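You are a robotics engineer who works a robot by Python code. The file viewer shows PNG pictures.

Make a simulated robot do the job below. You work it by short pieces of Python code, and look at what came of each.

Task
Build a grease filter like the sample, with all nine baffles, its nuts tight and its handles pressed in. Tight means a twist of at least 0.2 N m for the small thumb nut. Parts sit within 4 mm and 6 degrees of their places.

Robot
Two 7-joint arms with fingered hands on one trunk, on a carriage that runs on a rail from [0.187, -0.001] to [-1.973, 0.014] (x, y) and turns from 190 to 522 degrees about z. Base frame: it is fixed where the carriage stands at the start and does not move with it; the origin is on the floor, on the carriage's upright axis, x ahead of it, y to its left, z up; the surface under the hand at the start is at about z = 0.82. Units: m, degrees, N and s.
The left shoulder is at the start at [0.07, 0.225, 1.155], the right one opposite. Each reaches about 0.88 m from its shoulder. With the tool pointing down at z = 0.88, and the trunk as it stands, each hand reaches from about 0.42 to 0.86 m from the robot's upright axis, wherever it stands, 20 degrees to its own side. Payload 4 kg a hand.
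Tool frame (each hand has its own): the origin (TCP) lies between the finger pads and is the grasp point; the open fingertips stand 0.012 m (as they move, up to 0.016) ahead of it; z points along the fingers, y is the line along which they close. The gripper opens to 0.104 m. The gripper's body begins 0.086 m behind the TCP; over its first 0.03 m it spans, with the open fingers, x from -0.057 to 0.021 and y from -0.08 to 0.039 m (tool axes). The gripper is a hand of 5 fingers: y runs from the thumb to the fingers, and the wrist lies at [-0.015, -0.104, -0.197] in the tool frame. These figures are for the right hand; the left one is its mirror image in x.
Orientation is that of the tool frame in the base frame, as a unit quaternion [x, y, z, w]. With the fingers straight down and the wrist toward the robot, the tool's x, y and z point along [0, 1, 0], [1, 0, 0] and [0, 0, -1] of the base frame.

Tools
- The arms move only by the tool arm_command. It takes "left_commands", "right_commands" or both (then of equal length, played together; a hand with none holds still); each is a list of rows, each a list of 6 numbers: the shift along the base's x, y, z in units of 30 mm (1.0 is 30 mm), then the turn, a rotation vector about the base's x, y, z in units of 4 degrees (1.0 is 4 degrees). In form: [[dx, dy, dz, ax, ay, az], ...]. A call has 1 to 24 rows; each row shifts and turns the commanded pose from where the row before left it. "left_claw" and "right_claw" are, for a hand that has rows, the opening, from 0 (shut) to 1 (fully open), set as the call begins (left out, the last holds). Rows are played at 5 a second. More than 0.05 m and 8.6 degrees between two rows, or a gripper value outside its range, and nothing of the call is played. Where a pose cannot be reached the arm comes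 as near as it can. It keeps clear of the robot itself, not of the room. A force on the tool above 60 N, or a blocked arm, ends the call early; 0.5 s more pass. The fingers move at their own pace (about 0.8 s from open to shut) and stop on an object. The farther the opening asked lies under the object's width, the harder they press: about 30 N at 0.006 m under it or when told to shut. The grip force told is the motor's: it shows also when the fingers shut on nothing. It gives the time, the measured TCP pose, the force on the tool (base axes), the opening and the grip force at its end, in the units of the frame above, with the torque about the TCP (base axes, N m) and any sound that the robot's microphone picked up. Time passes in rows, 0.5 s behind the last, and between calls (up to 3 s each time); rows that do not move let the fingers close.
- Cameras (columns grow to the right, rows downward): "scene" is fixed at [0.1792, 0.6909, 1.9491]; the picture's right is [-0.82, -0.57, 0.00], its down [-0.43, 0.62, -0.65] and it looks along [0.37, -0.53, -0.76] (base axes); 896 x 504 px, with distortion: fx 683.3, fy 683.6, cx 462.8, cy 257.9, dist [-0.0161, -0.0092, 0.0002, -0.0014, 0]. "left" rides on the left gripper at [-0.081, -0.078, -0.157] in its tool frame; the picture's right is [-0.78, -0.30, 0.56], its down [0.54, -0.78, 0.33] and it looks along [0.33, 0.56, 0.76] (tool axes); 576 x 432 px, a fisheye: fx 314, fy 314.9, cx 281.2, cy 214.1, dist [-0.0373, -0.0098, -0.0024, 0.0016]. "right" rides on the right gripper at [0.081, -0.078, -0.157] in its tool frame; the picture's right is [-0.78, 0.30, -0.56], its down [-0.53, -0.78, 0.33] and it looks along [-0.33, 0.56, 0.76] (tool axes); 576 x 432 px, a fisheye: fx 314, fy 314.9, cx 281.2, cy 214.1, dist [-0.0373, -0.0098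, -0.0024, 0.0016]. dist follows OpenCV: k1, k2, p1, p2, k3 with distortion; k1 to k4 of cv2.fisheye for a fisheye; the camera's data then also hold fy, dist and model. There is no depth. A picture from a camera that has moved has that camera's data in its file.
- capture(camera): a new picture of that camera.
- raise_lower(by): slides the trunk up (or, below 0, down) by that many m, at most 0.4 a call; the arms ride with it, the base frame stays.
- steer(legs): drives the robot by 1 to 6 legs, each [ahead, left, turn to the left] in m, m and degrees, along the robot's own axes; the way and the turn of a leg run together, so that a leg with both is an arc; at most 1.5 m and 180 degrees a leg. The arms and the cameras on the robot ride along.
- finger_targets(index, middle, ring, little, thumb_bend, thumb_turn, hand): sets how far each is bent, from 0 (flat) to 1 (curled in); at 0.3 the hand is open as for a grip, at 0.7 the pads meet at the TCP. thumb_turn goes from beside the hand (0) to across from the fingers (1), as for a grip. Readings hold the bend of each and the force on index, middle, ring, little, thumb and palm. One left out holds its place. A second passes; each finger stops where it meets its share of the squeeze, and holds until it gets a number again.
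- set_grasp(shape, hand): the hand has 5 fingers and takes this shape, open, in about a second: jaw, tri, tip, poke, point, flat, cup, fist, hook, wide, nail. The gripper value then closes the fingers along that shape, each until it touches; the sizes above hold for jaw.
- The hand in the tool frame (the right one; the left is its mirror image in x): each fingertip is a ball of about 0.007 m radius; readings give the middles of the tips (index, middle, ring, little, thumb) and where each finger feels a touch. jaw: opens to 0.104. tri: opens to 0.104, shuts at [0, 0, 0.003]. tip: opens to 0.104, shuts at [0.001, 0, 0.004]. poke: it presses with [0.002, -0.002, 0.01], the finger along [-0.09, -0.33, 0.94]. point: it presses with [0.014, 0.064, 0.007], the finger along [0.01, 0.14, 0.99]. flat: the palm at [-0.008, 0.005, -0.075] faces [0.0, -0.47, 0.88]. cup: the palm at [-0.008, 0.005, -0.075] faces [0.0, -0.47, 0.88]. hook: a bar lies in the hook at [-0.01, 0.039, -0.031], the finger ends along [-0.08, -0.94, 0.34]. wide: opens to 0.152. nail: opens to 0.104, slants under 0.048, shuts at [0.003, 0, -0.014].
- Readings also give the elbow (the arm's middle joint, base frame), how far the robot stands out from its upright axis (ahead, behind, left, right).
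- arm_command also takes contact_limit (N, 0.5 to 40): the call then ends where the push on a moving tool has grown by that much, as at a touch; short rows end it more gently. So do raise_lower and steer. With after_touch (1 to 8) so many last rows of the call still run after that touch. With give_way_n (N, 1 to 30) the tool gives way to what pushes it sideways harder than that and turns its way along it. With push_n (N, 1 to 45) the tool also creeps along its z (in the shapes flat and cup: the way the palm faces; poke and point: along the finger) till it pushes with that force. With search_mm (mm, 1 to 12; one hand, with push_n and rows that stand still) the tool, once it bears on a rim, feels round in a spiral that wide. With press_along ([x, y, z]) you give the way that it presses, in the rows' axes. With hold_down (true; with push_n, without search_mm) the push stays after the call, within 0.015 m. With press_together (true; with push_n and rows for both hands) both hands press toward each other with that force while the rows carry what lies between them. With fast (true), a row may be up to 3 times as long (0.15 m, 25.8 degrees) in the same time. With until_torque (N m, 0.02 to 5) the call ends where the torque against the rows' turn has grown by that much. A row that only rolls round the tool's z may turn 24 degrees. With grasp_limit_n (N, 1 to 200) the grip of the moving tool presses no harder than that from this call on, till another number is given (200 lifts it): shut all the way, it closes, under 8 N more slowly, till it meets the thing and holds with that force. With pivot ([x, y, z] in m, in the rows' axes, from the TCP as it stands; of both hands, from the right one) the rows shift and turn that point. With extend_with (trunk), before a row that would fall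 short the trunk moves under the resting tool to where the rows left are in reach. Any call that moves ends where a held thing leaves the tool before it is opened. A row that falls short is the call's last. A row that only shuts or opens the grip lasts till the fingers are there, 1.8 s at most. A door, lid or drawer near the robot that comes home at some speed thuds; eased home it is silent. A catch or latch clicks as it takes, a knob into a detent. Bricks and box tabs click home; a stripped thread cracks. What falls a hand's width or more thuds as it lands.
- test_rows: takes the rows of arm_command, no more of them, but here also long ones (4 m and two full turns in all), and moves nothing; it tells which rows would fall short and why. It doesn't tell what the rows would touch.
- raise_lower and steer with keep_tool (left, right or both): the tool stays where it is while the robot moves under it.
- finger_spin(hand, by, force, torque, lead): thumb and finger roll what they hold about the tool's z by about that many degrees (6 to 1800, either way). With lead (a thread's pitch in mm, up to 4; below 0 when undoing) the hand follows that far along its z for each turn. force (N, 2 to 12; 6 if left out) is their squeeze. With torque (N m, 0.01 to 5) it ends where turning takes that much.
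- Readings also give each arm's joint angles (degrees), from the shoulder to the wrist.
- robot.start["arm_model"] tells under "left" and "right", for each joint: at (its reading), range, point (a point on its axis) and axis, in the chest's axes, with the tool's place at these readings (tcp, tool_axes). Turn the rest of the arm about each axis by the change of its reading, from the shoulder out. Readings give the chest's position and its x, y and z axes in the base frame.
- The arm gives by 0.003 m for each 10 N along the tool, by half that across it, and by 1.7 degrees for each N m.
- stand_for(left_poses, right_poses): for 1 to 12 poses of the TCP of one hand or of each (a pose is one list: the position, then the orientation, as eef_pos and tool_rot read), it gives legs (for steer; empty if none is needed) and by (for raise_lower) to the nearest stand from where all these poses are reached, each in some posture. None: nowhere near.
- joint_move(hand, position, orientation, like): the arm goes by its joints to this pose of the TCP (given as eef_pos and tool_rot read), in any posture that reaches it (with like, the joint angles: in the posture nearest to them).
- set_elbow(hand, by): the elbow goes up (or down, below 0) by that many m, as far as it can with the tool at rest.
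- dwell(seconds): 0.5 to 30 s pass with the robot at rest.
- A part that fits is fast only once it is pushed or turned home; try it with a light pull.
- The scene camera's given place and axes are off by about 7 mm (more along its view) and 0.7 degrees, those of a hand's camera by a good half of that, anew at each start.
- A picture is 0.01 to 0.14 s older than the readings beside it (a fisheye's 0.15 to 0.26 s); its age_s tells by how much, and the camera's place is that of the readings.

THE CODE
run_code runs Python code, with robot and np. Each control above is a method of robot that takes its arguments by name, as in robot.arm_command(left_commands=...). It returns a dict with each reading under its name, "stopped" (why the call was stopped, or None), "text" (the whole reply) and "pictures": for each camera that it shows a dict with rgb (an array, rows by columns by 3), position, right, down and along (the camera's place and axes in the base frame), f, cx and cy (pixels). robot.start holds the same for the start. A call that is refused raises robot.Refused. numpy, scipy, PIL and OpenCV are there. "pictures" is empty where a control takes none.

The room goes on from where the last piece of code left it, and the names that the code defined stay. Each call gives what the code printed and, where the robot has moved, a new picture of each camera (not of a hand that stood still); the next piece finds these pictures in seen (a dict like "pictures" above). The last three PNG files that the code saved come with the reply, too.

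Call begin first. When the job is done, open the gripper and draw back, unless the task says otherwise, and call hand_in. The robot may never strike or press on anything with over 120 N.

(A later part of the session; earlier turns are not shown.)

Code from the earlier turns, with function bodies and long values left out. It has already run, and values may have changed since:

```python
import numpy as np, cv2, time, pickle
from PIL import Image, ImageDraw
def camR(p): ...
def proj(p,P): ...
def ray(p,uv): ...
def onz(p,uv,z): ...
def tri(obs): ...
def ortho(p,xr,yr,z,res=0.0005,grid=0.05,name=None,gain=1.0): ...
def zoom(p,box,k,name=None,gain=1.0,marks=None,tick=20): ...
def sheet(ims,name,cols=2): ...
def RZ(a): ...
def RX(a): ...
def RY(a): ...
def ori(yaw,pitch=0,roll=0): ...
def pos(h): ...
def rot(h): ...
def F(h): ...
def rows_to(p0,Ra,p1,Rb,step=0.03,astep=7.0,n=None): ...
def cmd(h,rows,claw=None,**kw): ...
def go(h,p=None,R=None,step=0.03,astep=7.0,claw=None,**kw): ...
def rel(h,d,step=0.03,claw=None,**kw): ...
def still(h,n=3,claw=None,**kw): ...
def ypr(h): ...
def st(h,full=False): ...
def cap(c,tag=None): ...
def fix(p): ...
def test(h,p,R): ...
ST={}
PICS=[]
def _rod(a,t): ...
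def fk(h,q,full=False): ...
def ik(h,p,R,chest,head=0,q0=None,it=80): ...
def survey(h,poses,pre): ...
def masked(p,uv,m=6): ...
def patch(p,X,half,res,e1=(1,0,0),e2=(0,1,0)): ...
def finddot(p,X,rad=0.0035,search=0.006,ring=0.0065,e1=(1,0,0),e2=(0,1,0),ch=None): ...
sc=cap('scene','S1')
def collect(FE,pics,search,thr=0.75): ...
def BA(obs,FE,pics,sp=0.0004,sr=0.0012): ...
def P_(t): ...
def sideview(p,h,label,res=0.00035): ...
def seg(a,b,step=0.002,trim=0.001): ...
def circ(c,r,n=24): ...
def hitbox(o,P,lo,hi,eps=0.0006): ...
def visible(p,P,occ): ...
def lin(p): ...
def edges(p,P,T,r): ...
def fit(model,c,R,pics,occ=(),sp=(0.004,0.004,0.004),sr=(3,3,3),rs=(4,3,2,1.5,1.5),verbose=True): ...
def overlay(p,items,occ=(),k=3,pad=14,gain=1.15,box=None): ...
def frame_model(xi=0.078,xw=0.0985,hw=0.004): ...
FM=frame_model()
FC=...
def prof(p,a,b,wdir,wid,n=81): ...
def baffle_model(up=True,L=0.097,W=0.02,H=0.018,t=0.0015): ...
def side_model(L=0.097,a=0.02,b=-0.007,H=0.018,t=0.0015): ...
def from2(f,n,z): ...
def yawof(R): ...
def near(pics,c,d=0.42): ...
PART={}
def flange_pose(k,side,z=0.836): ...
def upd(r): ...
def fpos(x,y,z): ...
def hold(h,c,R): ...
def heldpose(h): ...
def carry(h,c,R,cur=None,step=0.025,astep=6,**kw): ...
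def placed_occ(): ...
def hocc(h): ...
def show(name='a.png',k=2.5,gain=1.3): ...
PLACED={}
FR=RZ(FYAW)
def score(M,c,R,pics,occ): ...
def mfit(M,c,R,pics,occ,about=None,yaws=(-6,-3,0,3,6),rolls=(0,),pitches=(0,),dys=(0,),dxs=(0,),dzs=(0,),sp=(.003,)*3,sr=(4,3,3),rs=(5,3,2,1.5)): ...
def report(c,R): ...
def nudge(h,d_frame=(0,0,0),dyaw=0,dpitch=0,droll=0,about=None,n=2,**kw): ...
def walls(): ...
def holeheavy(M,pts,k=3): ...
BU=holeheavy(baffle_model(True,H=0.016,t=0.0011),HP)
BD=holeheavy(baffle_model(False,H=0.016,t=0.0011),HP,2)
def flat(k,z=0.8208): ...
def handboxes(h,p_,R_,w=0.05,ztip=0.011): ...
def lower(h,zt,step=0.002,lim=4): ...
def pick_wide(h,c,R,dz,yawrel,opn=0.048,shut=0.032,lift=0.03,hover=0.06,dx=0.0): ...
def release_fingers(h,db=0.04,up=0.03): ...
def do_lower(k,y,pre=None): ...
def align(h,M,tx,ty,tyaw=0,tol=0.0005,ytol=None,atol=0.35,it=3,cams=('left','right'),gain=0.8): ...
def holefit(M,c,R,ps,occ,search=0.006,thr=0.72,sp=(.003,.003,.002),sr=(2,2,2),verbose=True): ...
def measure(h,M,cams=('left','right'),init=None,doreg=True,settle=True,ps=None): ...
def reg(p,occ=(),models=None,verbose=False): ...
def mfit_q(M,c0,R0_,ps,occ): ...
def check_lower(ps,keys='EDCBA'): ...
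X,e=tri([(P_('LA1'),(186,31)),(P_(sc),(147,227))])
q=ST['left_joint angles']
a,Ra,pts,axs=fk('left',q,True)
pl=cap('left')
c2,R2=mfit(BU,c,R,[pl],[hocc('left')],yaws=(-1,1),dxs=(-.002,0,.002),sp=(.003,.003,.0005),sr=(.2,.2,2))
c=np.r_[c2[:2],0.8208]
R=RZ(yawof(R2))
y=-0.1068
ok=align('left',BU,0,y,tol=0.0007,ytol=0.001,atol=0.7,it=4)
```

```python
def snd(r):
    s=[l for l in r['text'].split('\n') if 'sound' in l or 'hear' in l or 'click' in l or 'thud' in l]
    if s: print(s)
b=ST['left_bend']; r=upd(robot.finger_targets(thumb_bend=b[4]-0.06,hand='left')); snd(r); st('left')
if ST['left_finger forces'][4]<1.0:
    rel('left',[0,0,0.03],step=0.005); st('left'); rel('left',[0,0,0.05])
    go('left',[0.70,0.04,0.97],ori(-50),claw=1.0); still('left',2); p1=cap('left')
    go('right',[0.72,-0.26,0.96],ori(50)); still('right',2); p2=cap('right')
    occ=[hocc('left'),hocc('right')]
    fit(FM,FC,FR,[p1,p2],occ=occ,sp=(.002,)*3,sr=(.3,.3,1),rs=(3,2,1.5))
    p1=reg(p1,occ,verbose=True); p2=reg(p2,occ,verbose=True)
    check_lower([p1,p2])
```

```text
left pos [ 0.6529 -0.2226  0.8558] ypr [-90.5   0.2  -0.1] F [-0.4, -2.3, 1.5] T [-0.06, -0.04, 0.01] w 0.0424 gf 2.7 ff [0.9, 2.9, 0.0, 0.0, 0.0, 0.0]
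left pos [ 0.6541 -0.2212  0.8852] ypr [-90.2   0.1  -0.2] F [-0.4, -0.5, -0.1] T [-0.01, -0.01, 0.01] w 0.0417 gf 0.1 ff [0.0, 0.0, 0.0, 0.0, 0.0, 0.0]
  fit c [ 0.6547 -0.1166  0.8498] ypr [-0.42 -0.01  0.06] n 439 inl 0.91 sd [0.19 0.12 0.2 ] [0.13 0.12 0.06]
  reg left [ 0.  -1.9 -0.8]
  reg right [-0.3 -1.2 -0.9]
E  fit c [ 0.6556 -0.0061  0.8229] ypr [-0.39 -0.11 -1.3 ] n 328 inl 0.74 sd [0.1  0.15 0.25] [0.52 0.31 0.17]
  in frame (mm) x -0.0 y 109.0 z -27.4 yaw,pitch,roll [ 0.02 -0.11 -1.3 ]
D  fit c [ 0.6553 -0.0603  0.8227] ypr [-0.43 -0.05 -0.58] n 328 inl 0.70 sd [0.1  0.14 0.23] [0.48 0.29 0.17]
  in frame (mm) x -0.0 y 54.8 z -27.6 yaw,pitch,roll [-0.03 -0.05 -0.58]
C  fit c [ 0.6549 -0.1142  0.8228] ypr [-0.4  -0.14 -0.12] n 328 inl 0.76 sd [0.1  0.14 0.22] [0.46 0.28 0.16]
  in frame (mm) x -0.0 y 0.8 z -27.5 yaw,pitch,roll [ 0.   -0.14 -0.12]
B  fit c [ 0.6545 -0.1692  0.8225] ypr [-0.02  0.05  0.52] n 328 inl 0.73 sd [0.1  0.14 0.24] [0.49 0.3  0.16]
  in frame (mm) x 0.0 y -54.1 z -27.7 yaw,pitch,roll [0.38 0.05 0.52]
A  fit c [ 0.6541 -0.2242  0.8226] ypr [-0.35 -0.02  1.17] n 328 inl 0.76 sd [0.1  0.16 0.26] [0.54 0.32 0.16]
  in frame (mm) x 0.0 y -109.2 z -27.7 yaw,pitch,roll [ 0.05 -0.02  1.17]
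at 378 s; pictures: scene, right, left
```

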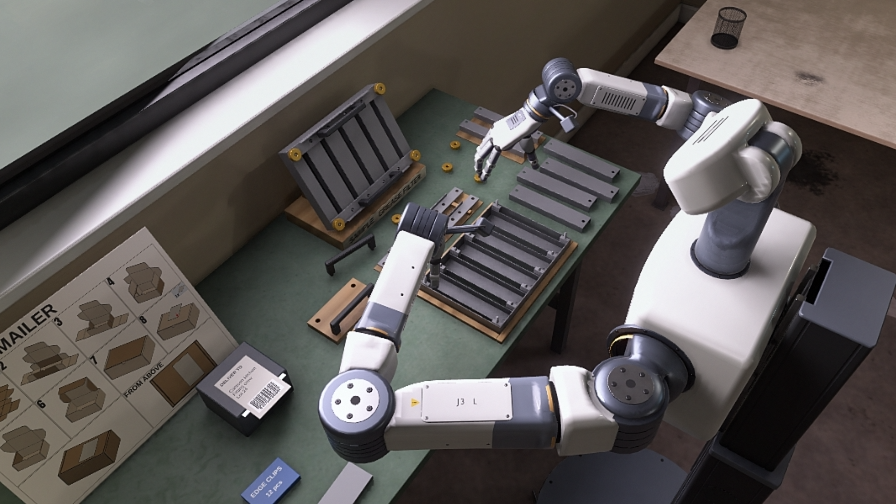

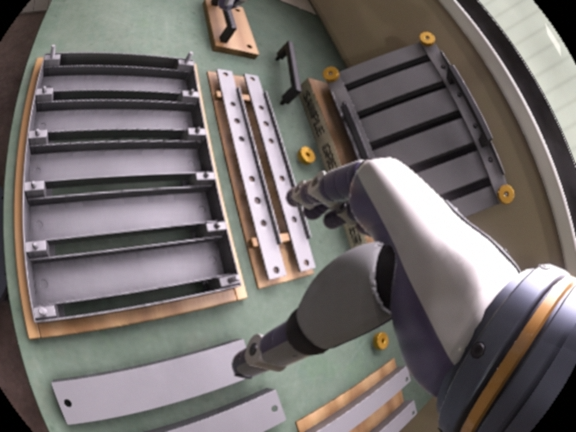

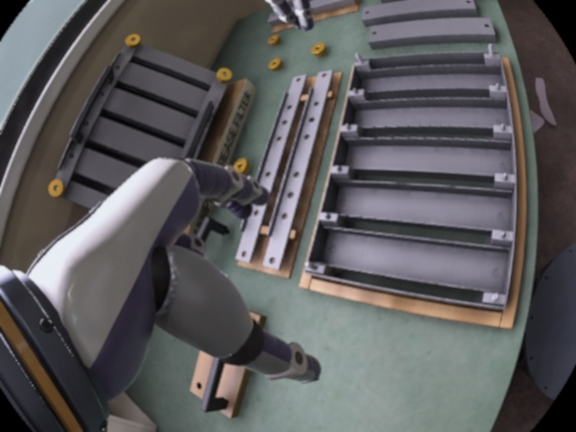

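```python
dF=np.array([0,-0.0012,0]); FC=FC+dF
for k in PLACED: M,c,R=PLACED[k]; PLACED[k]=(M,c+dF,R)
def path_ik(h,poses,chest,head=0,q0=None):
    q=q0; out=[]
    for p,R in poses:
        q,e,m,el=ik(h,p,R,np.array(chest),head,q); out.append((q,e,m,el))
    return out
def pr_(tag,o): print('  ',tag,np.round(o[0]),'err %.3f m %.0f'%(o[1],o[2]),np.round(o[3],2))
for head,cz in((0,1.155),(0,1.25),(15,1.155),(-15,1.155)):
    print('head',head,'cz',cz); ch=[0.185,0,cz]
    for tag,p in(('c1',[0.8825,-0.458,0.851]),('c2',[0.882,-0.523,0.851]),('SR',[0.655,-0.245,0.855])):
        o=path_ik('right',[(p,ori(y,6)) for y in(0,-30,-60,-90)],ch,head); pr_(tag,o[-1])
    pr_('SL',ik('right',[0.655,0.012,0.855],ori(90,6),np.array(ch),head))
    pr_('u4',ik('right',[0.665,-0.517,0.838],ori(88),np.array(ch),head))
for cz in(1.155,1.3,1.43):
    print('strip cz',cz)
    for h,s in(('right',1),('left',-1),('right',-1),('left',1)):
        o=path_ik(h,[([0.567,-0.116,0.86],ori(s*y)) for y in range(0,181,20)],[0.185,0,cz]); pr_(h+str(s),o[-1])
```

```text
head 0 cz 1.155
   c1 [ 62.  20. -29.  40.  -8. -96.  87.] err 0.000 m 19 [ 0.55 -0.33  1.02]
   c2 [ 66.  24. -30.  31.  -6. -87.  84.] err 0.000 m 28 [ 0.55 -0.35  1.04]
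   SR [  98.   32. -121.  109.   78. -104.  167.] err 0.000 m 5 [ 0.55 -0.39  1.19]
   SL [ 49.  28. -57. 102.  79. -69. -32.] err 0.000 m 42 [ 0.5  -0.37  0.96]
   u4 [  48.   68.  -48.   60.  112.  -92. -102.] err 0.000 m 23 [ 0.37 -0.53  1.07]
head 0 cz 1.25
   c1 [ 62.  13. -22.  19. -18. -79.  93.] err 0.000 m 17 [ 0.56 -0.29  1.11]
   c2 [ 65.  18. -24.  13. -14. -71.  90.] err 0.009 m 11 [ 0.56 -0.32  1.13]
   SR [  11.  -16.   -4.  101.  -62. -107.   74.] err 0.000 m 7 [ 0.34 -0.13  0.93]
   SL [ 39.  25. -56.  94.  73. -64. -43.] err 0.000 m 48 [ 0.46 -0.35  1.01]
   u4 [  40.   59.  -41.   49.  105.  -89. -111.] err 0.000 m 26 [ 0.39 -0.51  1.11]
head 15 cz 1.155
   c1 [  56.   54.  -52.   63.   27. -101.  103.] err 0.000 m 14 [ 0.56 -0.41  1.05]
   c2 [ 49.  53. -33.  56.  15. -96.  91.] err 0.000 m 19 [ 0.55 -0.41  1.03]
   SR [  95.   56. -119.  122.   73. -110.  172.] err 0.000 m 0 [ 0.58 -0.41  1.16]
   SL [ 35.  46. -42. 115.  77. -67. -27.] err 0.000 m 29 [ 0.52 -0.39  0.96]
   u4 [ -27.   74.   28.   67.  113.  -93. -103.] err 0.000 m 22 [ 0.37 -0.52  1.07]
head -15 cz 1.155
   c1 [ 78.  -5. -50.   4.   4. -77.  91.] err 0.024 m 2 [ 0.53 -0.28  1.1 ]
   c2 [ 79.  -1. -49.   2.   4. -72.  87.] err 0.035 m 0 [ 0.52 -0.3   1.11]
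   SR [  98.   11. -120.   95.   80. -101.  158.] err 0.000 m 14 [ 0.51 -0.37  1.19]
   SL [ 58.  10. -68.  88.  84. -68. -40.] err 0.000 m 33 [ 0.46 -0.35  0.98]
   u4 [  70.   43.  -68.   43.  110.  -95. -105.] err 0.000 m 20 [ 0.38 -0.51  1.07]
strip cz 1.155
   right1 [  84.   32. -100.  102.  117.  -92. -112.] err 0.000 m 23 [ 0.55 -0.39  1.12]
   left-1 [  79.   -5.  -94.   72.  117.  -93. -103.] err 0.000 m 18 [0.59 0.18 1.09]
   right-1 [ 128.   -5. -147.  104.  164.  -60.  172.] err 0.237 m 0 [ 0.53 -0.18  1.35]
   left1 [ 114.  -23. -147.   67.  164.  -81.  172.] err 0.245 m 0 [0.54 0.08 1.27]
strip cz 1.3
   right1 [  66.   28.  -99.   89.  101.  -88. -120.] err 0.000 m 27 [ 0.54 -0.37  1.17]
   left-1 [  63.   -9.  -95.   57.  101.  -90. -114.] err 0.000 m 14 [0.55 0.15 1.15]
   right-1 [  20.  -23.   22.   96.  -67. -115.  148.] err 0.256 m 0 [ 0.38 -0.1   1.01]
   left1 [  21.  -23.    5.   73.  -49. -115.  172.] err 0.333 m 0 [0.38 0.09 1.01]
strip cz 1.43
   right1 [  51.   20.  -95.   67.   90.  -84. -133.] err 0.000 m 31 [ 0.51 -0.32  1.22]
   left-1 [  48.  -23.  -86.   12.   83.  -87. -141.] err 0.048 m 0 [0.48 0.07 1.23]
   right-1 [  17.  -23.   18.   67.  -33. -115.  172.] err 0.033 m 0 [ 0.36 -0.1   1.13]
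   left1 [  80.  147.   61.    2.   82.  -99. -172.] err 1.572 m 0 [-0.03  0.4   1.49]
at 378 s; pictures: none, as the robot has not moved
```

```python
upd(robot.set_grasp(shape='tri',hand='right'))
def do_upper(k,y,opn=0.048,dy=0.0):
    go('left',[0.70,FC[1]+y+0.18,0.98],ori(-60))
    c,R=flat(k,0.8375); c=c+[0,dy,0]
    if not pick_wide('right',c,R,-0.0003,90,opn=opn): return False
    rel('right',[0,0,0.045],step=0.015)
    carry('right',fpos(0,y,0.058),FR,step=0.02,astep=4)
    carry('right',fpos(0,y,0.025),FR,step=0.01,contact_limit=5)
    ok=align('right',BD,0,y,tol=0.0006,ytol=0.0006,atol=0.5,it=4); show('e%d.png'%len(PICS),k=2.5); return ok
go('right',[0.65,-0.33,0.96],ori(90))
print(do_upper('u1',-0.081))
```

```text
right pos [ 0.6486 -0.3282  0.838 ] ypr [89.7 -0.1  0.2] F [0.7, 0.2, 0.5] T [0.03, 0.02, 0.04] w 0.0344 gf 12.1 ff [6.5, 6.4, 0.1, 0.1, 12.5, 0.0]
  d [0.0006 0.0017 0.0008] [[0.0092, 0.0189, 0.0045], [-0.0086, 0.0185, 0.0036], None, None, [-0.0006, -0.0213, 0.0036]]
right pos [ 0.6484 -0.3296  0.8688] ypr [89.7 -0.2  0.2] F [0.1, 0.6, -1.3] T [-0.03, 0.01, 0.03] w 0.0337 gf 8.3 ff [4.6, 4.3, 0.1, 0.1, 8.8, 0.1]
  reg left [-1.1 -0.2 -0.3]
  reg right [-0.3 -0.7  0.1]
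  holes [('l', 0.088, 0.96), ('l', -0.088, 0.97), ('r', -0.088, 0.98)] res 0.08
  fit c [ 0.6557 -0.1991  0.8764] ypr [-0.95  0.26 -0.46] n 518 inl 0.87 sd [0.09 0.17 0.19] [0.58 0.14 0.12]
  in frame (mm) x 1.4 y -82.8 z 26.1 yaw,pitch,roll [-0.55  0.26 -0.46]
  reg left [-1.2 -0.2 -0.3]
  reg right [ 0.2  0.6 -0. ]
  holes [('l', 0.088, 0.91), ('l', -0.088, 0.97), ('r', -0.088, 0.98)] res 0.12
  fit c [ 0.655  -0.198   0.8768] ypr [-0.18  1.09 -0.58] n 517 inl 0.81 sd [0.1  0.17 0.2 ] [0.57 0.14 0.13]
  in frame (mm) x 0.7 y -81.8 z 26.5 yaw,pitch,roll [ 0.23  1.09 -0.58]
  reg left [-1.1 -0.2 -0.4]
  reg right [-0.3  0.9 -0.5]
  holes [('l', 0.088, 0.93), ('l', -0.088, 0.97), ('r', -0.088, 0.98)] res 0.27
  fit c [ 0.6547 -0.197   0.8763] ypr [-0.26  0.45 -0.85] n 518 inl 0.77 sd [0.1  0.18 0.2 ] [0.57 0.15 0.13]
  in frame (mm) x 0.4 y -80.8 z 26.0 yaw,pitch,roll [ 0.15  0.45 -0.85]
True
at 404 s; pictures: scene, right, left, e120.png
```

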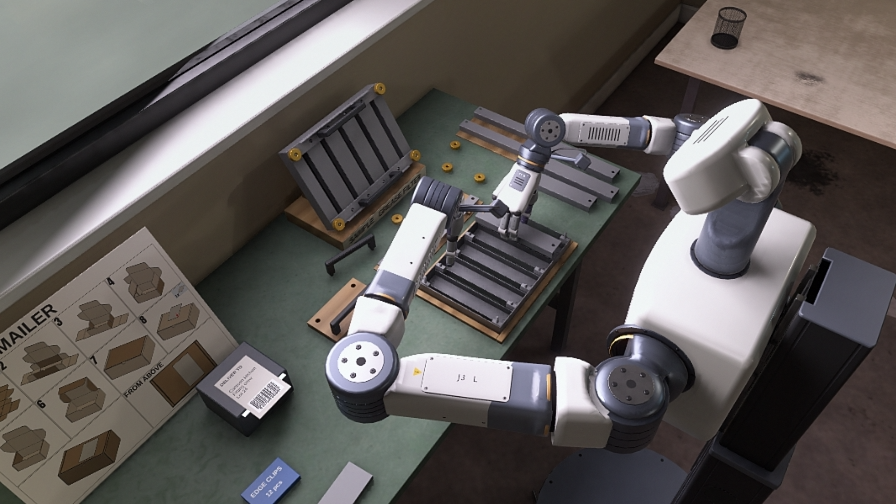

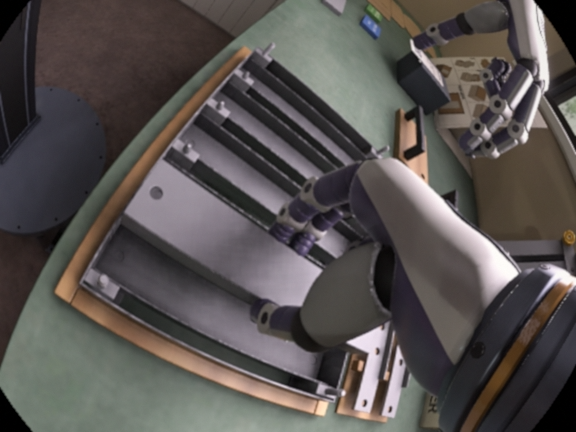

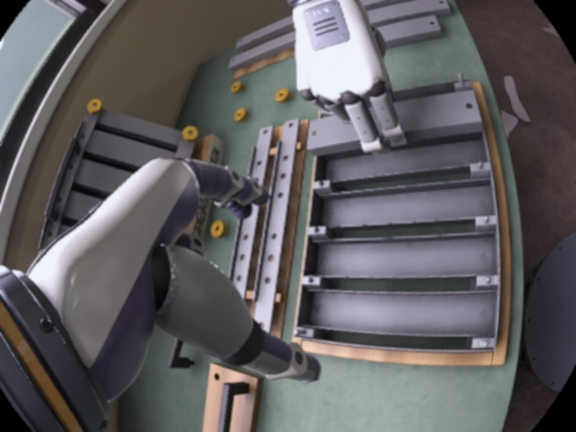

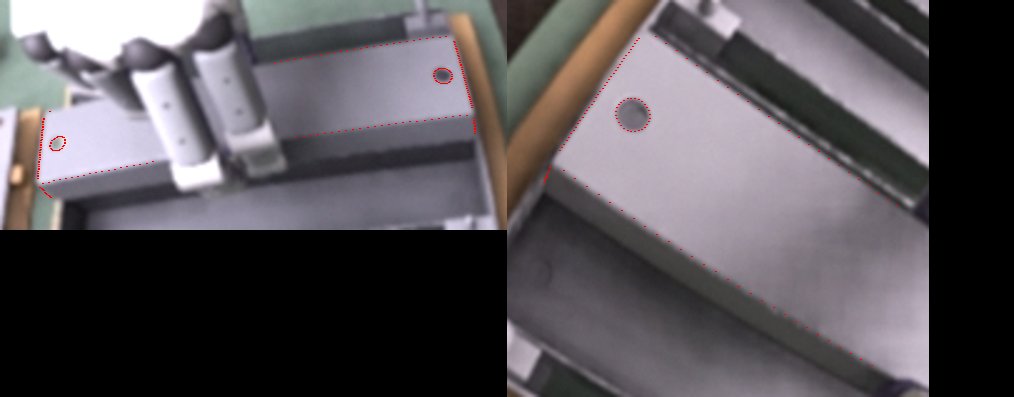

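```python
z=lower('right',0.0005,step=0.0015)
pl=cap('left'); pr=cap('right')
def pinview(ps,ys,z=0.0015,half=0.016,res=0.00012,gain=1.2):
    ims=[]
    for p in ps:
        for y in ys:
            for x in(0.088,-0.088):
                X=fpos(x,y,z)
                if not visible(p,X[None],[hocc('left'),hocc('right')])[0]: continue
                im,P=patch(p,X,half,res,e1=(-1,0,0),e2=(0,-1,0)); I=Image.fromarray(np.clip(im*gain,0,255).astype(np.uint8)); D=ImageDraw.Draw(I)
                D.text((2,2),'%s x%+.0f y%+.0f'%(p['cam'],x*1e3,y*1e3),fill=(255,255,0)); n=I.width//2; D.point([(n,n),(n+1,n),(n,n+1),(n+1,n+1)],fill=(255,0,0)); ims.append(I)
    return ims
occ=[hocc('left'),hocc('right')]+placed_occ()
sheet(pinview([reg(pl,occ),reg(pr,occ)],[-0.081]),'f.png',4)
```

```text
right pos [ 0.6526 -0.1959  0.8522] ypr [90.1  0.1 -0.8] F [0.4, 0.1, -1.2] T [0.0, 0.0, 0.01] w 0.0327 gf 7.2 ff [5.2, 4.8, 0.1, 0.0, 9.9, 0.0]
  part z 1.5 mm meanF [0.23, 0.08, -1.18] [[0.0077, 0.0193, 0.004], [-0.0091, 0.0194, 0.0042], None, None, [0.0, -0.0206, 0.0031]]
at 410 s; pictures: scene, right, f.png
```

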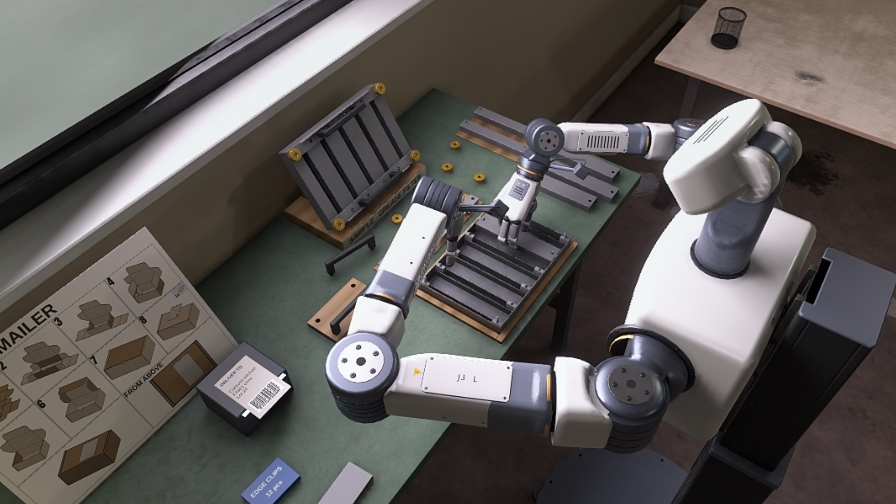

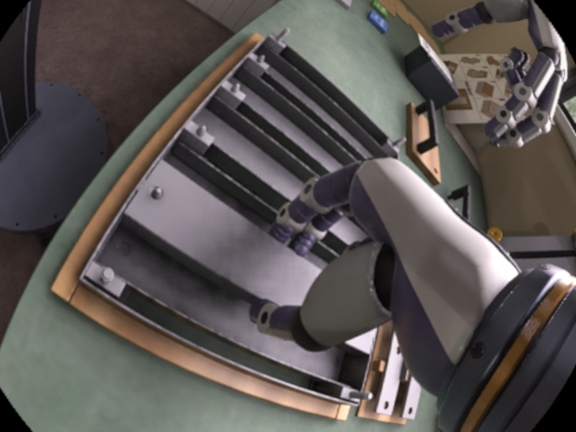

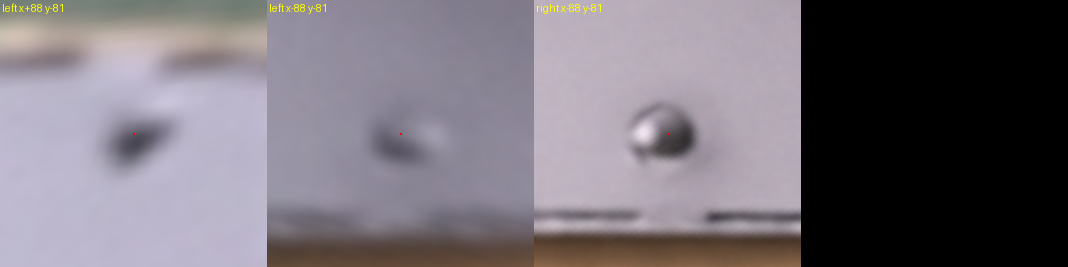

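```python
def release(h,mode='fingers',db=0.045,up=0.03):
    b=ST[h+'_bend']
    if mode=='fingers': r=upd(robot.finger_targets(index=b[0]-db,middle=b[1]-db,hand=h))
    elif mode=='thumb': r=upd(robot.finger_targets(thumb_bend=b[4]-db-0.01,hand=h))
    else: r=still(h,4,claw=mode/0.104)
    snd(r); st(h); f=ST[h+'_finger forces']
    if max(f[0],f[1])>1.0 and f[4]>1.0: print('STILL HELD'); return False
    rel(h,[0,0,up*0.3],step=0.002); st(h); rel(h,[0,0,up*0.7],step=0.007); return True
rel('right',[0,0,-0.002],step=0.001,contact_limit=3); st('right')
if release('right',0.046):
    rel('right',[0,0,0.04])
    c,R=measure('right',BD,init=(fpos(0,-0.081,0.001),FR)); PLACED['U1']=(BD,c,R)
    print(do_upper('u2',-0.027,opn=0.046,dy=0.0012))
```

```text
right pos [ 0.6527 -0.1961  0.8515] ypr [90.1  0.1 -0.9] F [0.4, -0.3, 1.1] T [0.0, -0.02, 0.01] w 0.0351 gf 14.0 ff [5.8, 6.3, 0.0, 0.0, 12.1, 0.0]
right pos [ 0.6531 -0.1952  0.8507] ypr [90.1  0.1 -0.9] F [-0.6, -0.1, 0.2] T [-0.01, 0.03, -0.01] w 0.0463 gf 0.0 ff [0.1, 0.0, 0.1, 0.0, 0.1, 0.0]
right pos [ 0.6534 -0.1958  0.8602] ypr [90.1  0.1 -0.9] F [0.3, -1.2, -0.7] T [0.0, 0.02, 0.01] w 0.0463 gf 0.1 ff [0.1, 0.0, 0.0, 0.1, 0.0, 0.0]
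  reg left [-1.  -0.2 -0.4]
  reg right [ 0.9 -0.3  0.2]
  fit c [ 0.6544 -0.1974  0.8507] ypr [-0.6   0.95 -0.98] n 426 inl 0.72 sd [0.14 0.19 0.27] [0.74 0.25 0.18]
  in frame (mm) x 0.1 y -81.2 z 0.4 yaw,pitch,roll [-0.19  0.95 -0.98]
right pos [ 0.6661 -0.3926  0.8376] ypr [90.   0.2  0.1] F [0.4, 0.9, -0.5] T [-0.01, -0.02, -0.04] w 0.0355 gf 18.1 ff [3.9, 3.8, 0.0, 0.1, 7.4, 0.0]
  d [-0.0001  0.0012  0.0004] [[0.0092, 0.0188, 0.0038], [-0.008, 0.0194, 0.0036], None, None, [0.0003, -0.0213, 0.0024]]
right pos [ 0.6644 -0.3932  0.8677] ypr [90.   0.2  0.1] F [-1.1, 0.8, -1.2] T [0.05, -0.01, 0.0] w 0.0343 gf 15.9 ff [6.5, 6.6, 0.0, 0.1, 13.0, 0.0]
  reg left [ 0.  -1.8  0. ]
  reg right [-1.4  0.8 -0.3]
  holes [('l', 0.088, 0.84), ('l', -0.088, 0.96), ('r', -0.088, 0.98)] res 0.53
  fit c [ 0.655  -0.1436  0.8741] ypr [-0.2   0.57 -1.26] n 517 inl 0.77 sd [0.1  0.17 0.21] [0.63 0.15 0.13]
  in frame (mm) x 0.3 y -27.3 z 23.9 yaw,pitch,roll [ 0.21  0.57 -1.26]
True
at 439 s; pictures: scene, right, left, e126.png
```

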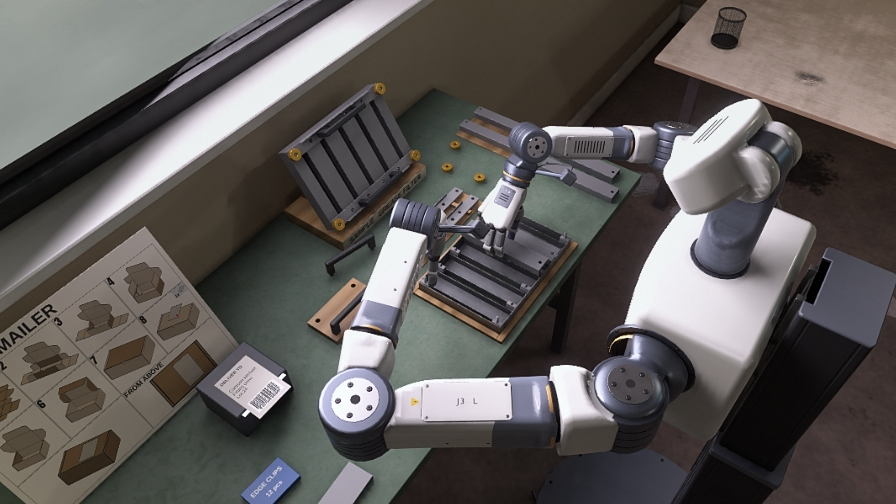

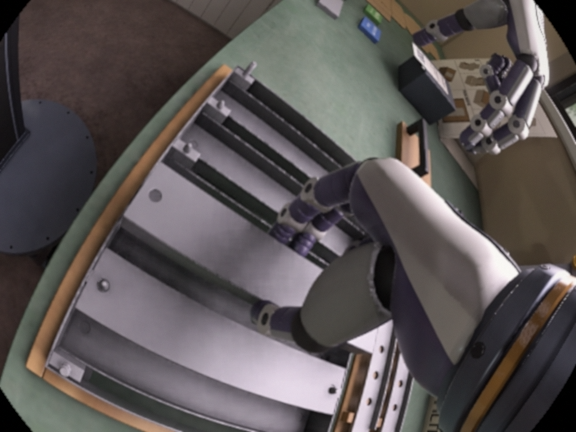

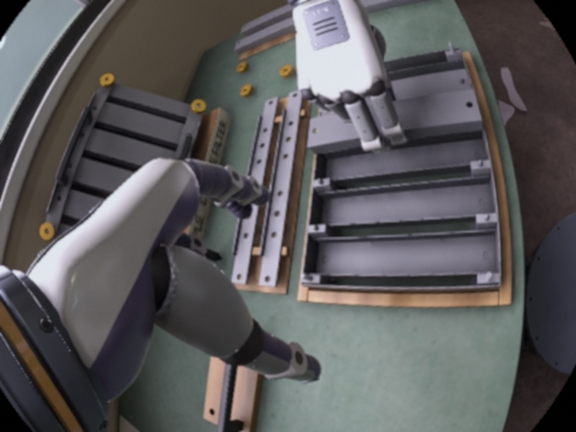

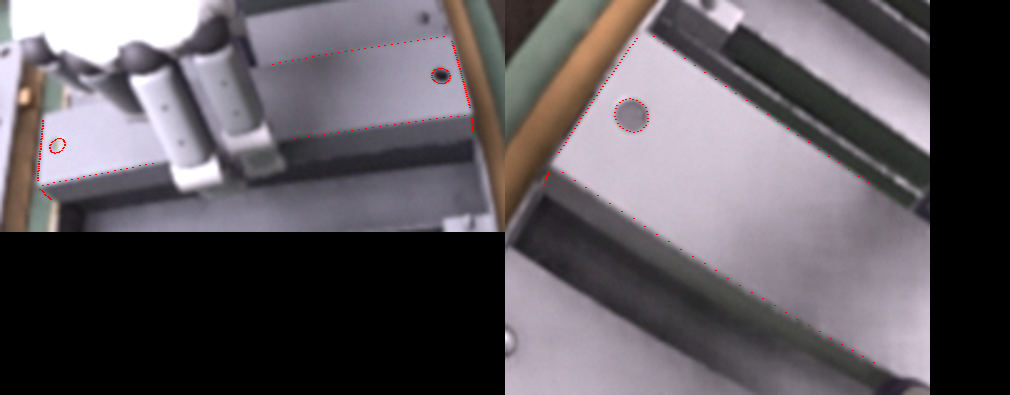

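```python
nudge('right',(0,0.0008,0))
z=lower('right',0.002,step=0.0015,lim=3)
pl=cap('left'); pr=cap('right'); occ=[hocc('left'),hocc('right')]+placed_occ()
sheet(pinview([reg(pl,occ),reg(pr,occ)],[-0.027],z=z),'f2.png',4)
```

```text
right pos [ 0.6538 -0.1422  0.8534] ypr [89.7 -0.2 -0.1] F [0.1, -0.4, -1.2] T [-0.03, -0.01, 0.02] w 0.0333 gf 7.7 ff [4.4, 4.6, 0.0, 0.0, 9.6, 0.0]
  part z 3.4 mm meanF [-0.32, 0.18, -0.78] [[0.0082, 0.0191, 0.0038], [-0.0092, 0.0198, 0.0035], None, None, [0.0004, -0.0212, 0.0028]]
at 446 s; pictures: scene, right, f2.png
```

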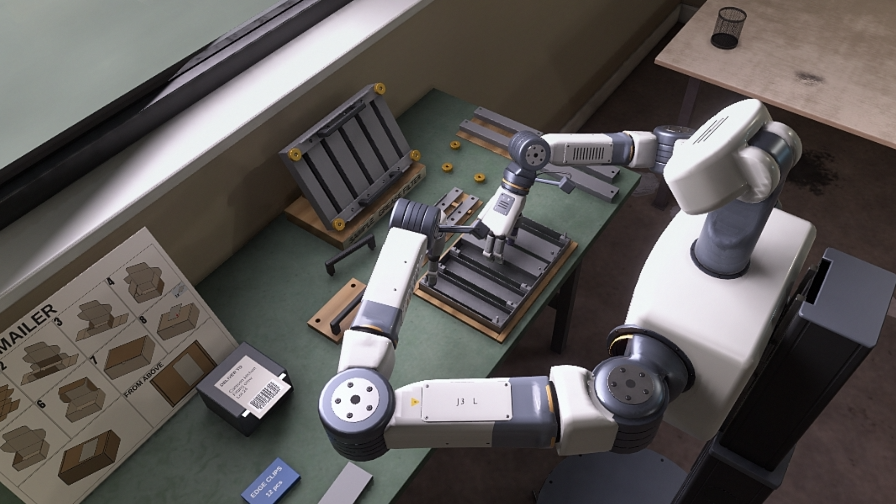

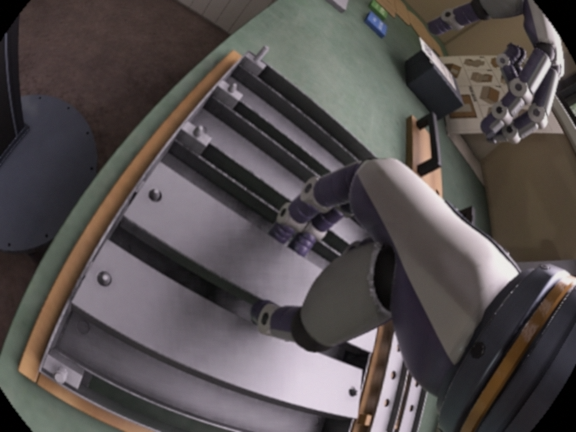

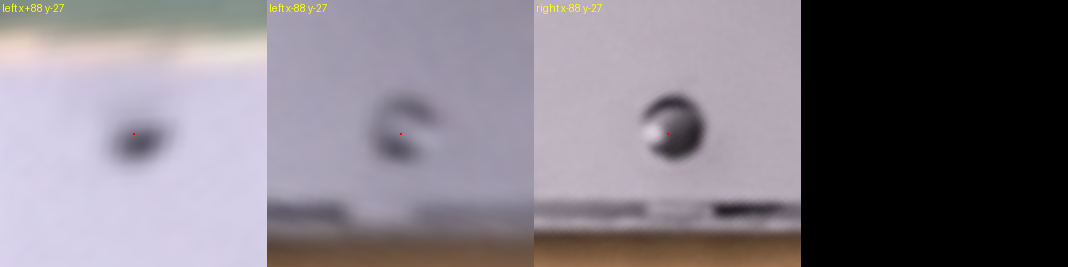

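```python
rel('right',[0,0,-0.0015],step=0.0008,contact_limit=3); st('right')
if release('right'):
    rel('right',[0,0,0.04],claw=0.05/0.104)
    c,R=measure('right',BD,init=(fpos(0,-0.027,0.001),FR)); PLACED['U2']=(BD,c,R)
    # re-measure the third loose baffle from above
    c,R=flat('u3',0.8375); go('right',c+[0,0.0,0.13],R@ori(70),claw=1.0); still('right',2); p=cap('right')
    for k in('u3','u4'):
        PART[k]=mfit(BD,*flat(k,0.838),[p],[hocc('right')],yaws=(-1,1),dys=(-.002,0.001),sp=(.003,.003,.0005),sr=(.2,.2,2))
    ok=do_upper('u3',0.027); print(ok)
    if ok:
        nudge('right',(0,0.0004,0)); z=lower('right',0.001,step=0.0015,lim=3)
        pl=cap('left'); pr=cap('right'); occ=[hocc('left'),hocc('right')]+placed_occ()
        sheet(pinview([reg(pl,occ),reg(pr,occ)],[0.027],z=z),'f3.png',4)
```

```text
right pos [ 0.654  -0.1424  0.8517] ypr [89.7 -0.2 -0.1] F [0.8, 1.2, -0.2] T [-0.02, 0.01, 0.0] w 0.0333 gf 8.3 ff [4.9, 5.0, 0.0, 0.0, 10.8, 0.0]
right pos [ 0.6538 -0.1423  0.8503] ypr [89.7 -0.2 -0.1] F [0.2, 0.1, -0.1] T [-0.03, 0.01, -0.02] w 0.0415 gf 1.2 ff [0.0, 0.0, 0.0, 0.0, 3.1, 0.0]
right pos [ 0.6539 -0.1414  0.8611] ypr [89.7 -0.2 -0.1] F [-1.0, 0.0, -0.2] T [0.01, 0.01, 0.04] w 0.0413 gf 0.0 ff [0.0, 0.0, 0.0, 0.1, 0.0, 0.1]
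  reg left [ 0.1 -1.7 -0.1]
  reg right [-1.1  1.1  0.8]
  fit c [ 0.6554 -0.1429  0.8513] ypr [-0.54  0.1  -1.05] n 453 inl 0.68 sd [0.16 0.16 0.25] [0.7  0.22 0.16]
  in frame (mm) x 0.8 y -26.6 z 1.1 yaw,pitch,roll [-0.14  0.1  -1.05]
  fit c [ 0.636  -0.4528  0.8377] ypr [-1.68 -0.05 -0.03] n 234 inl 0.99 sd [0.17 0.22 0.49] [0.2  0.2  0.18]
  fit c [ 0.6642 -0.517   0.8375] ypr [-2.46  0.1   0.01] n 253 inl 0.93 sd [0.19 0.2  0.42] [0.2  0.17 0.15]
right pos [ 0.6353 -0.4532  0.837 ] ypr [88.5 -0.1 -0. ] F [0.1, 0.1, 0.1] T [-0.03, -0.02, 0.01] w 0.0336 gf 14.2 ff [6.0, 5.3, 0.0, 0.0, 11.5, 0.0]
  d [-0.0007 -0.0004 -0.0002] [[0.0086, 0.0201, 0.005], [-0.0088, 0.0202, 0.0041], None, None, [0.0, -0.0198, 0.0033]]
right pos [ 0.6369 -0.4539  0.8679] ypr [88.1 -0.1  0.1] F [-0.3, -0.1, -1.0] T [0.02, -0.01, -0.01] w 0.034 gf 9.9 ff [5.5, 4.6, 0.1, 0.1, 9.9, 0.0]
  reg left [-0.7 -0.5 -0.5]
  reg right [-1.4  0.8  0.4]
  holes [('l', 0.088, 0.91), ('l', -0.088, 0.96), ('r', -0.088, 0.98)] res 0.11
  fit c [ 0.6562 -0.0918  0.8744] ypr [-0.36  0.67 -0.27] n 518 inl 0.81 sd [0.1  0.17 0.2 ] [0.61 0.15 0.13]
  in frame (mm) x 1.2 y 24.5 z 24.2 yaw,pitch,roll [ 0.04  0.67 -0.27]
  reg left [-0.6 -0.4 -0.5]
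  reg right [ 0.4 -0.1 -0.3]
  holes [('l', 0.088, 0.82), ('l', -0.088, 0.95), ('r', -0.088, 0.99)] res 0.26
  fit c [ 0.6547 -0.0899  0.874 ] ypr [-0.95  0.46 -0.35] n 517 inl 0.82 sd [0.09 0.17 0.2 ] [0.63 0.15 0.12]
  in frame (mm) x -0.3 y 26.4 z 23.7 yaw,pitch,roll [-0.55  0.46 -0.35]
  reg left [-0.5 -0.4 -0.6]
  reg right [-0.5 -0.1  0.3]
  holes [('l', 0.088, 0.91), ('l', -0.088, 0.96), ('r', -0.088, 0.99)] res 0.15
  fit c [ 0.6556 -0.0895  0.8745] ypr [-0.27  0.39  0.04] n 517 inl 0.80 sd [0.1  0.17 0.2 ] [0.62 0.15 0.13]
  in frame (mm) x 0.5 y 26.8 z 24.3 yaw,pitch,roll [0.13 0.39 0.04]
True
right pos [ 0.6544 -0.0874  0.8505] ypr [90.1  0.3  0.1] F [0.8, 0.0, 1.9] T [-0.03, 0.03, -0.01] w 0.0343 gf 11.7 ff [6.3, 4.9, 0.0, 0.2, 12.1, 0.0]
  part z 1.1 mm meanF [0.3, -0.04, 1.1] [[0.009, 0.019, 0.0029], [-0.0092, 0.0195, 0.004], None, None, [0.0015, -0.0212, 0.0032]]
at 488 s; pictures: scene, right, left, e137.png, f3.png
```

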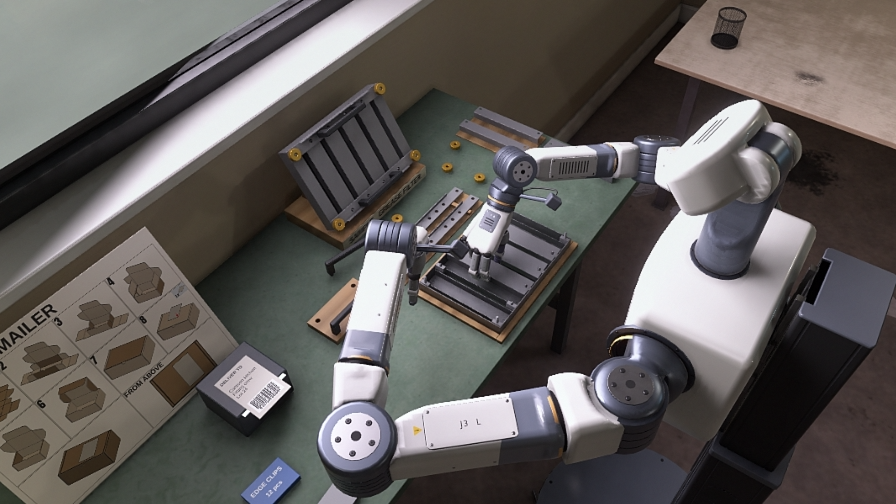

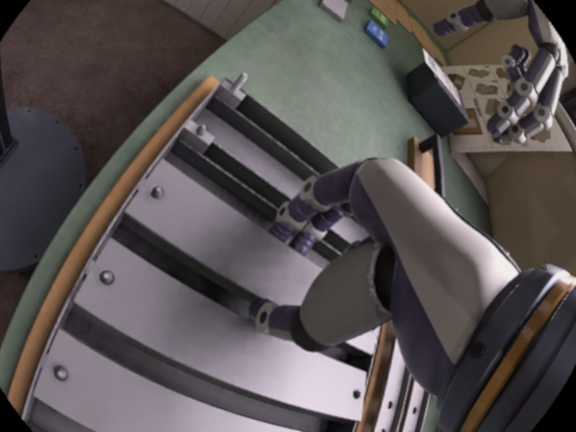

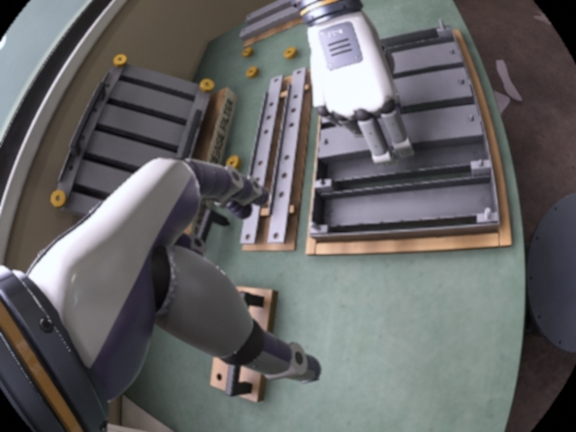

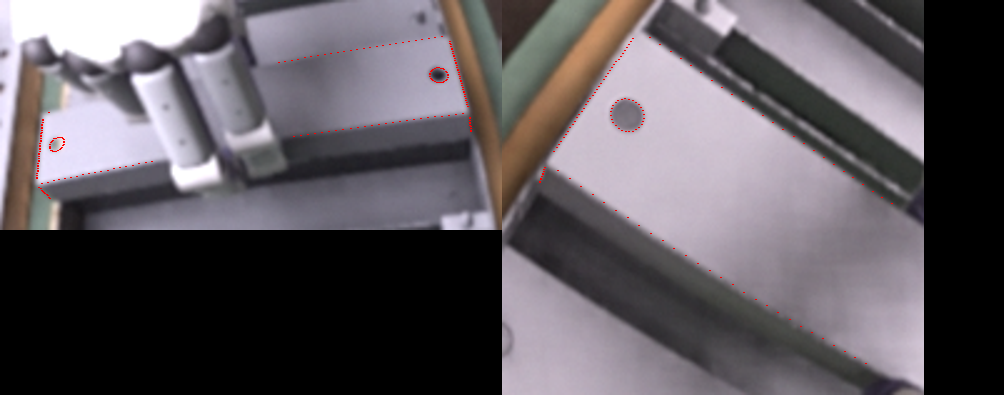

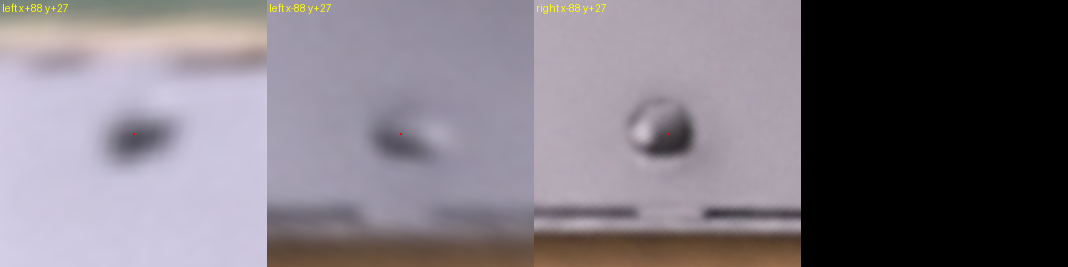

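```python
REGC={}
def reg(p,occ=(),models=None,verbose=False,store=False):
    M=models or FM; k=p['cam']
    if not store and k in REGC and np.linalg.norm(REGC[k][0]-p['position'])<0.0005: c,R=REGC[k][1:]; tag='cached'
    else:
        P=M['E'][:,:3]@FR.T+FC; n=visible(p,P,list(occ)+[(FC,FR,M['B'])]).sum()
        if n<25:
            if verbose: print('  reg',k,'none')
            return p
        c,R=mfit_q(M,FC,FR,[p],occ); tag='n%d'%n
        if store: REGC[k]=(p['position'].copy(),c,R)
    D=FR@R.T; q=dict(p); q['position']=D@(p['position']-c)+FC
    for a in('right','down','along'): q[a]=D@p[a]
    if verbose: print('  reg',k,np.round((c-FC)*1e3,1),tag)
    return q
if release('right'):
    rel('right',[0,0,0.04],claw=0.05/0.104)
    c,R=measure('right',BD,init=(fpos(0,0.027,0.001),FR)); PLACED['U3']=(BD,c,R)
    y=0.081
    go('left',[0.70,FC[1]+y+0.18,0.98],ori(-60))
    c,R=flat('u4',0.8375); go('right',c+[0,0,0.08],R@ori(90))
    if pick_wide('right',c,R,-0.0003,90):
        reg(cap('left'),[hocc('left')]+placed_occ(),verbose=True,store=True)
        rel('right',[0,0,0.045],step=0.015)
        carry('right',fpos(0,y,0.058),FR,step=0.02,astep=4)
        carry('right',fpos(0,y,0.025),FR,step=0.01,contact_limit=5)
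        ok=align('right',BD,0,y,tol=0.0006,ytol=0.0006,atol=0.5,it=4); print(ok)
        if ok:
            nudge('right',(0,0.0004,0)); z=lower('right',0.001,step=0.0015,lim=3)
            pl=cap('left'); pr=cap('right'); occ=[hocc('left'),hocc('right')]+placed_occ()
            sheet(pinview([reg(pl,occ),pr],[y],z=z),'f4.png',4)
```

```text
right pos [ 0.6522 -0.0878  0.8488] ypr [90.2  0.2  0.1] F [0.4, -0.6, 0.5] T [-0.04, -0.01, -0.01] w 0.0424 gf 0.9 ff [0.0, 0.0, 0.1, 0.0, 1.9, 0.1]
right pos [ 0.6528 -0.0875  0.8575] ypr [90.1  0.3  0.1] F [0.2, -0.8, -0.5] T [0.02, -0.03, 0.01] w 0.0424 gf 0.2 ff [0.0, 0.0, 0.1, 0.1, 1.2, 0.0]
  reg left [-0.6 -0.5 -0.5] n79
  reg right [-0.5  1.6  0.1] n50
  fit c [ 0.6554 -0.0885  0.8517] ypr [-0.22 -0.16 -1.09] n 468 inl 0.74 sd [0.15 0.17 0.25] [0.74 0.21 0.16]
  in frame (mm) x 0.3 y 27.8 z 1.4 yaw,pitch,roll [ 0.18 -0.16 -1.09]
right pos [ 0.664  -0.5178  0.8379] ypr [87.6 -0.1  0.1] F [-0.5, 0.8, 0.6] T [0.07, 0.01, 0.04] w 0.0338 gf 9.8 ff [5.0, 5.8, 0.0, 0.1, 10.5, 0.1]
  d [-0.0002 -0.0008  0.0007] [[0.008, 0.02, 0.0038], [-0.0089, 0.0206, 0.0047], None, None, [-0.0002, -0.0201, 0.0028]]
right pos [ 0.6633 -0.519   0.8686] ypr [87.6 -0.1 -0. ] F [0.1, 0.1, -1.2] T [0.0, 0.0, -0.02] w 0.0347 gf 13.3 ff [6.2, 6.2, 0.1, 0.1, 12.3, 0.0]
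  reg left [-0.7 -0.3 -0.1] n117
  reg left [-0.7 -0.3 -0.1] cached
  reg right none
  holes [('l', 0.088, 0.96), ('l', -0.088, 0.96), ('r', -0.088, 0.99)] res 1.14
  fit c [ 0.6567 -0.0352  0.8762] ypr [-0.71  0.27 -0.92] n 519 inl 0.70 sd [0.1  0.18 0.21] [0.69 0.15 0.13]
  in frame (mm) x 1.3 y 81.1 z 25.9 yaw,pitch,roll [-0.3   0.27 -0.92]
  reg left [-0.7 -0.3 -0.1] cached
  reg right none
  holes [('l', 0.088, 0.96), ('l', -0.088, 0.97), ('r', -0.088, 0.98)] res 1.10
  fit c [ 0.6572 -0.0352  0.876 ] ypr [ 0.5   0.23 -1.17] n 520 inl 0.68 sd [0.1  0.19 0.21] [0.72 0.15 0.13]
  in frame (mm) x 1.8 y 81.0 z 25.7 yaw,pitch,roll [ 0.9   0.23 -1.17]
  reg left [-0.7 -0.3 -0.1] cached
  reg right none
  holes [('l', 0.088, 0.95), ('l', -0.088, 0.96), ('r', -0.088, 0.99)] res 0.02
  fit c [ 0.6563 -0.0364  0.875 ] ypr [-1.52  0.12 -0.77] n 517 inl 0.82 sd [0.09 0.17 0.2 ] [0.63 0.15 0.13]
  in frame (mm) x 0.9 y 79.9 z 24.7 yaw,pitch,roll [-1.12  0.12 -0.77]
  reg left [-0.7 -0.3 -0.1] cached
  reg right none
  holes [('l', 0.088, 0.93), ('l', -0.088, 0.96), ('r', -0.088, 0.99)] res 0.04
  fit c [ 0.6558 -0.0355  0.8751] ypr [-0.4  -0.04 -1.15] n 519 inl 0.82 sd [0.09 0.17 0.21] [0.64 0.15 0.13]
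  in frame (mm) x 0.4 y 80.8 z 24.8 yaw,pitch,roll [ 0.01 -0.04 -1.15]
True
right pos [ 0.6539 -0.0343  0.8516] ypr [90.  -0.1 -0.2] F [0.0, 0.5, -0.8] T [-0.03, 0.01, 0.01] w 0.0346 gf 12.6 ff [6.0, 5.9, 0.1, 0.1, 12.5, 0.0]
  part z 0.3 mm meanF [-0.01, 0.32, -0.52] [[0.0071, 0.0196, 0.004], [-0.0091, 0.0207, 0.0041], None, None, [0.0001, -0.0213, 0.0027]]
at 532 s; pictures: scene, right, left, f4.png
```

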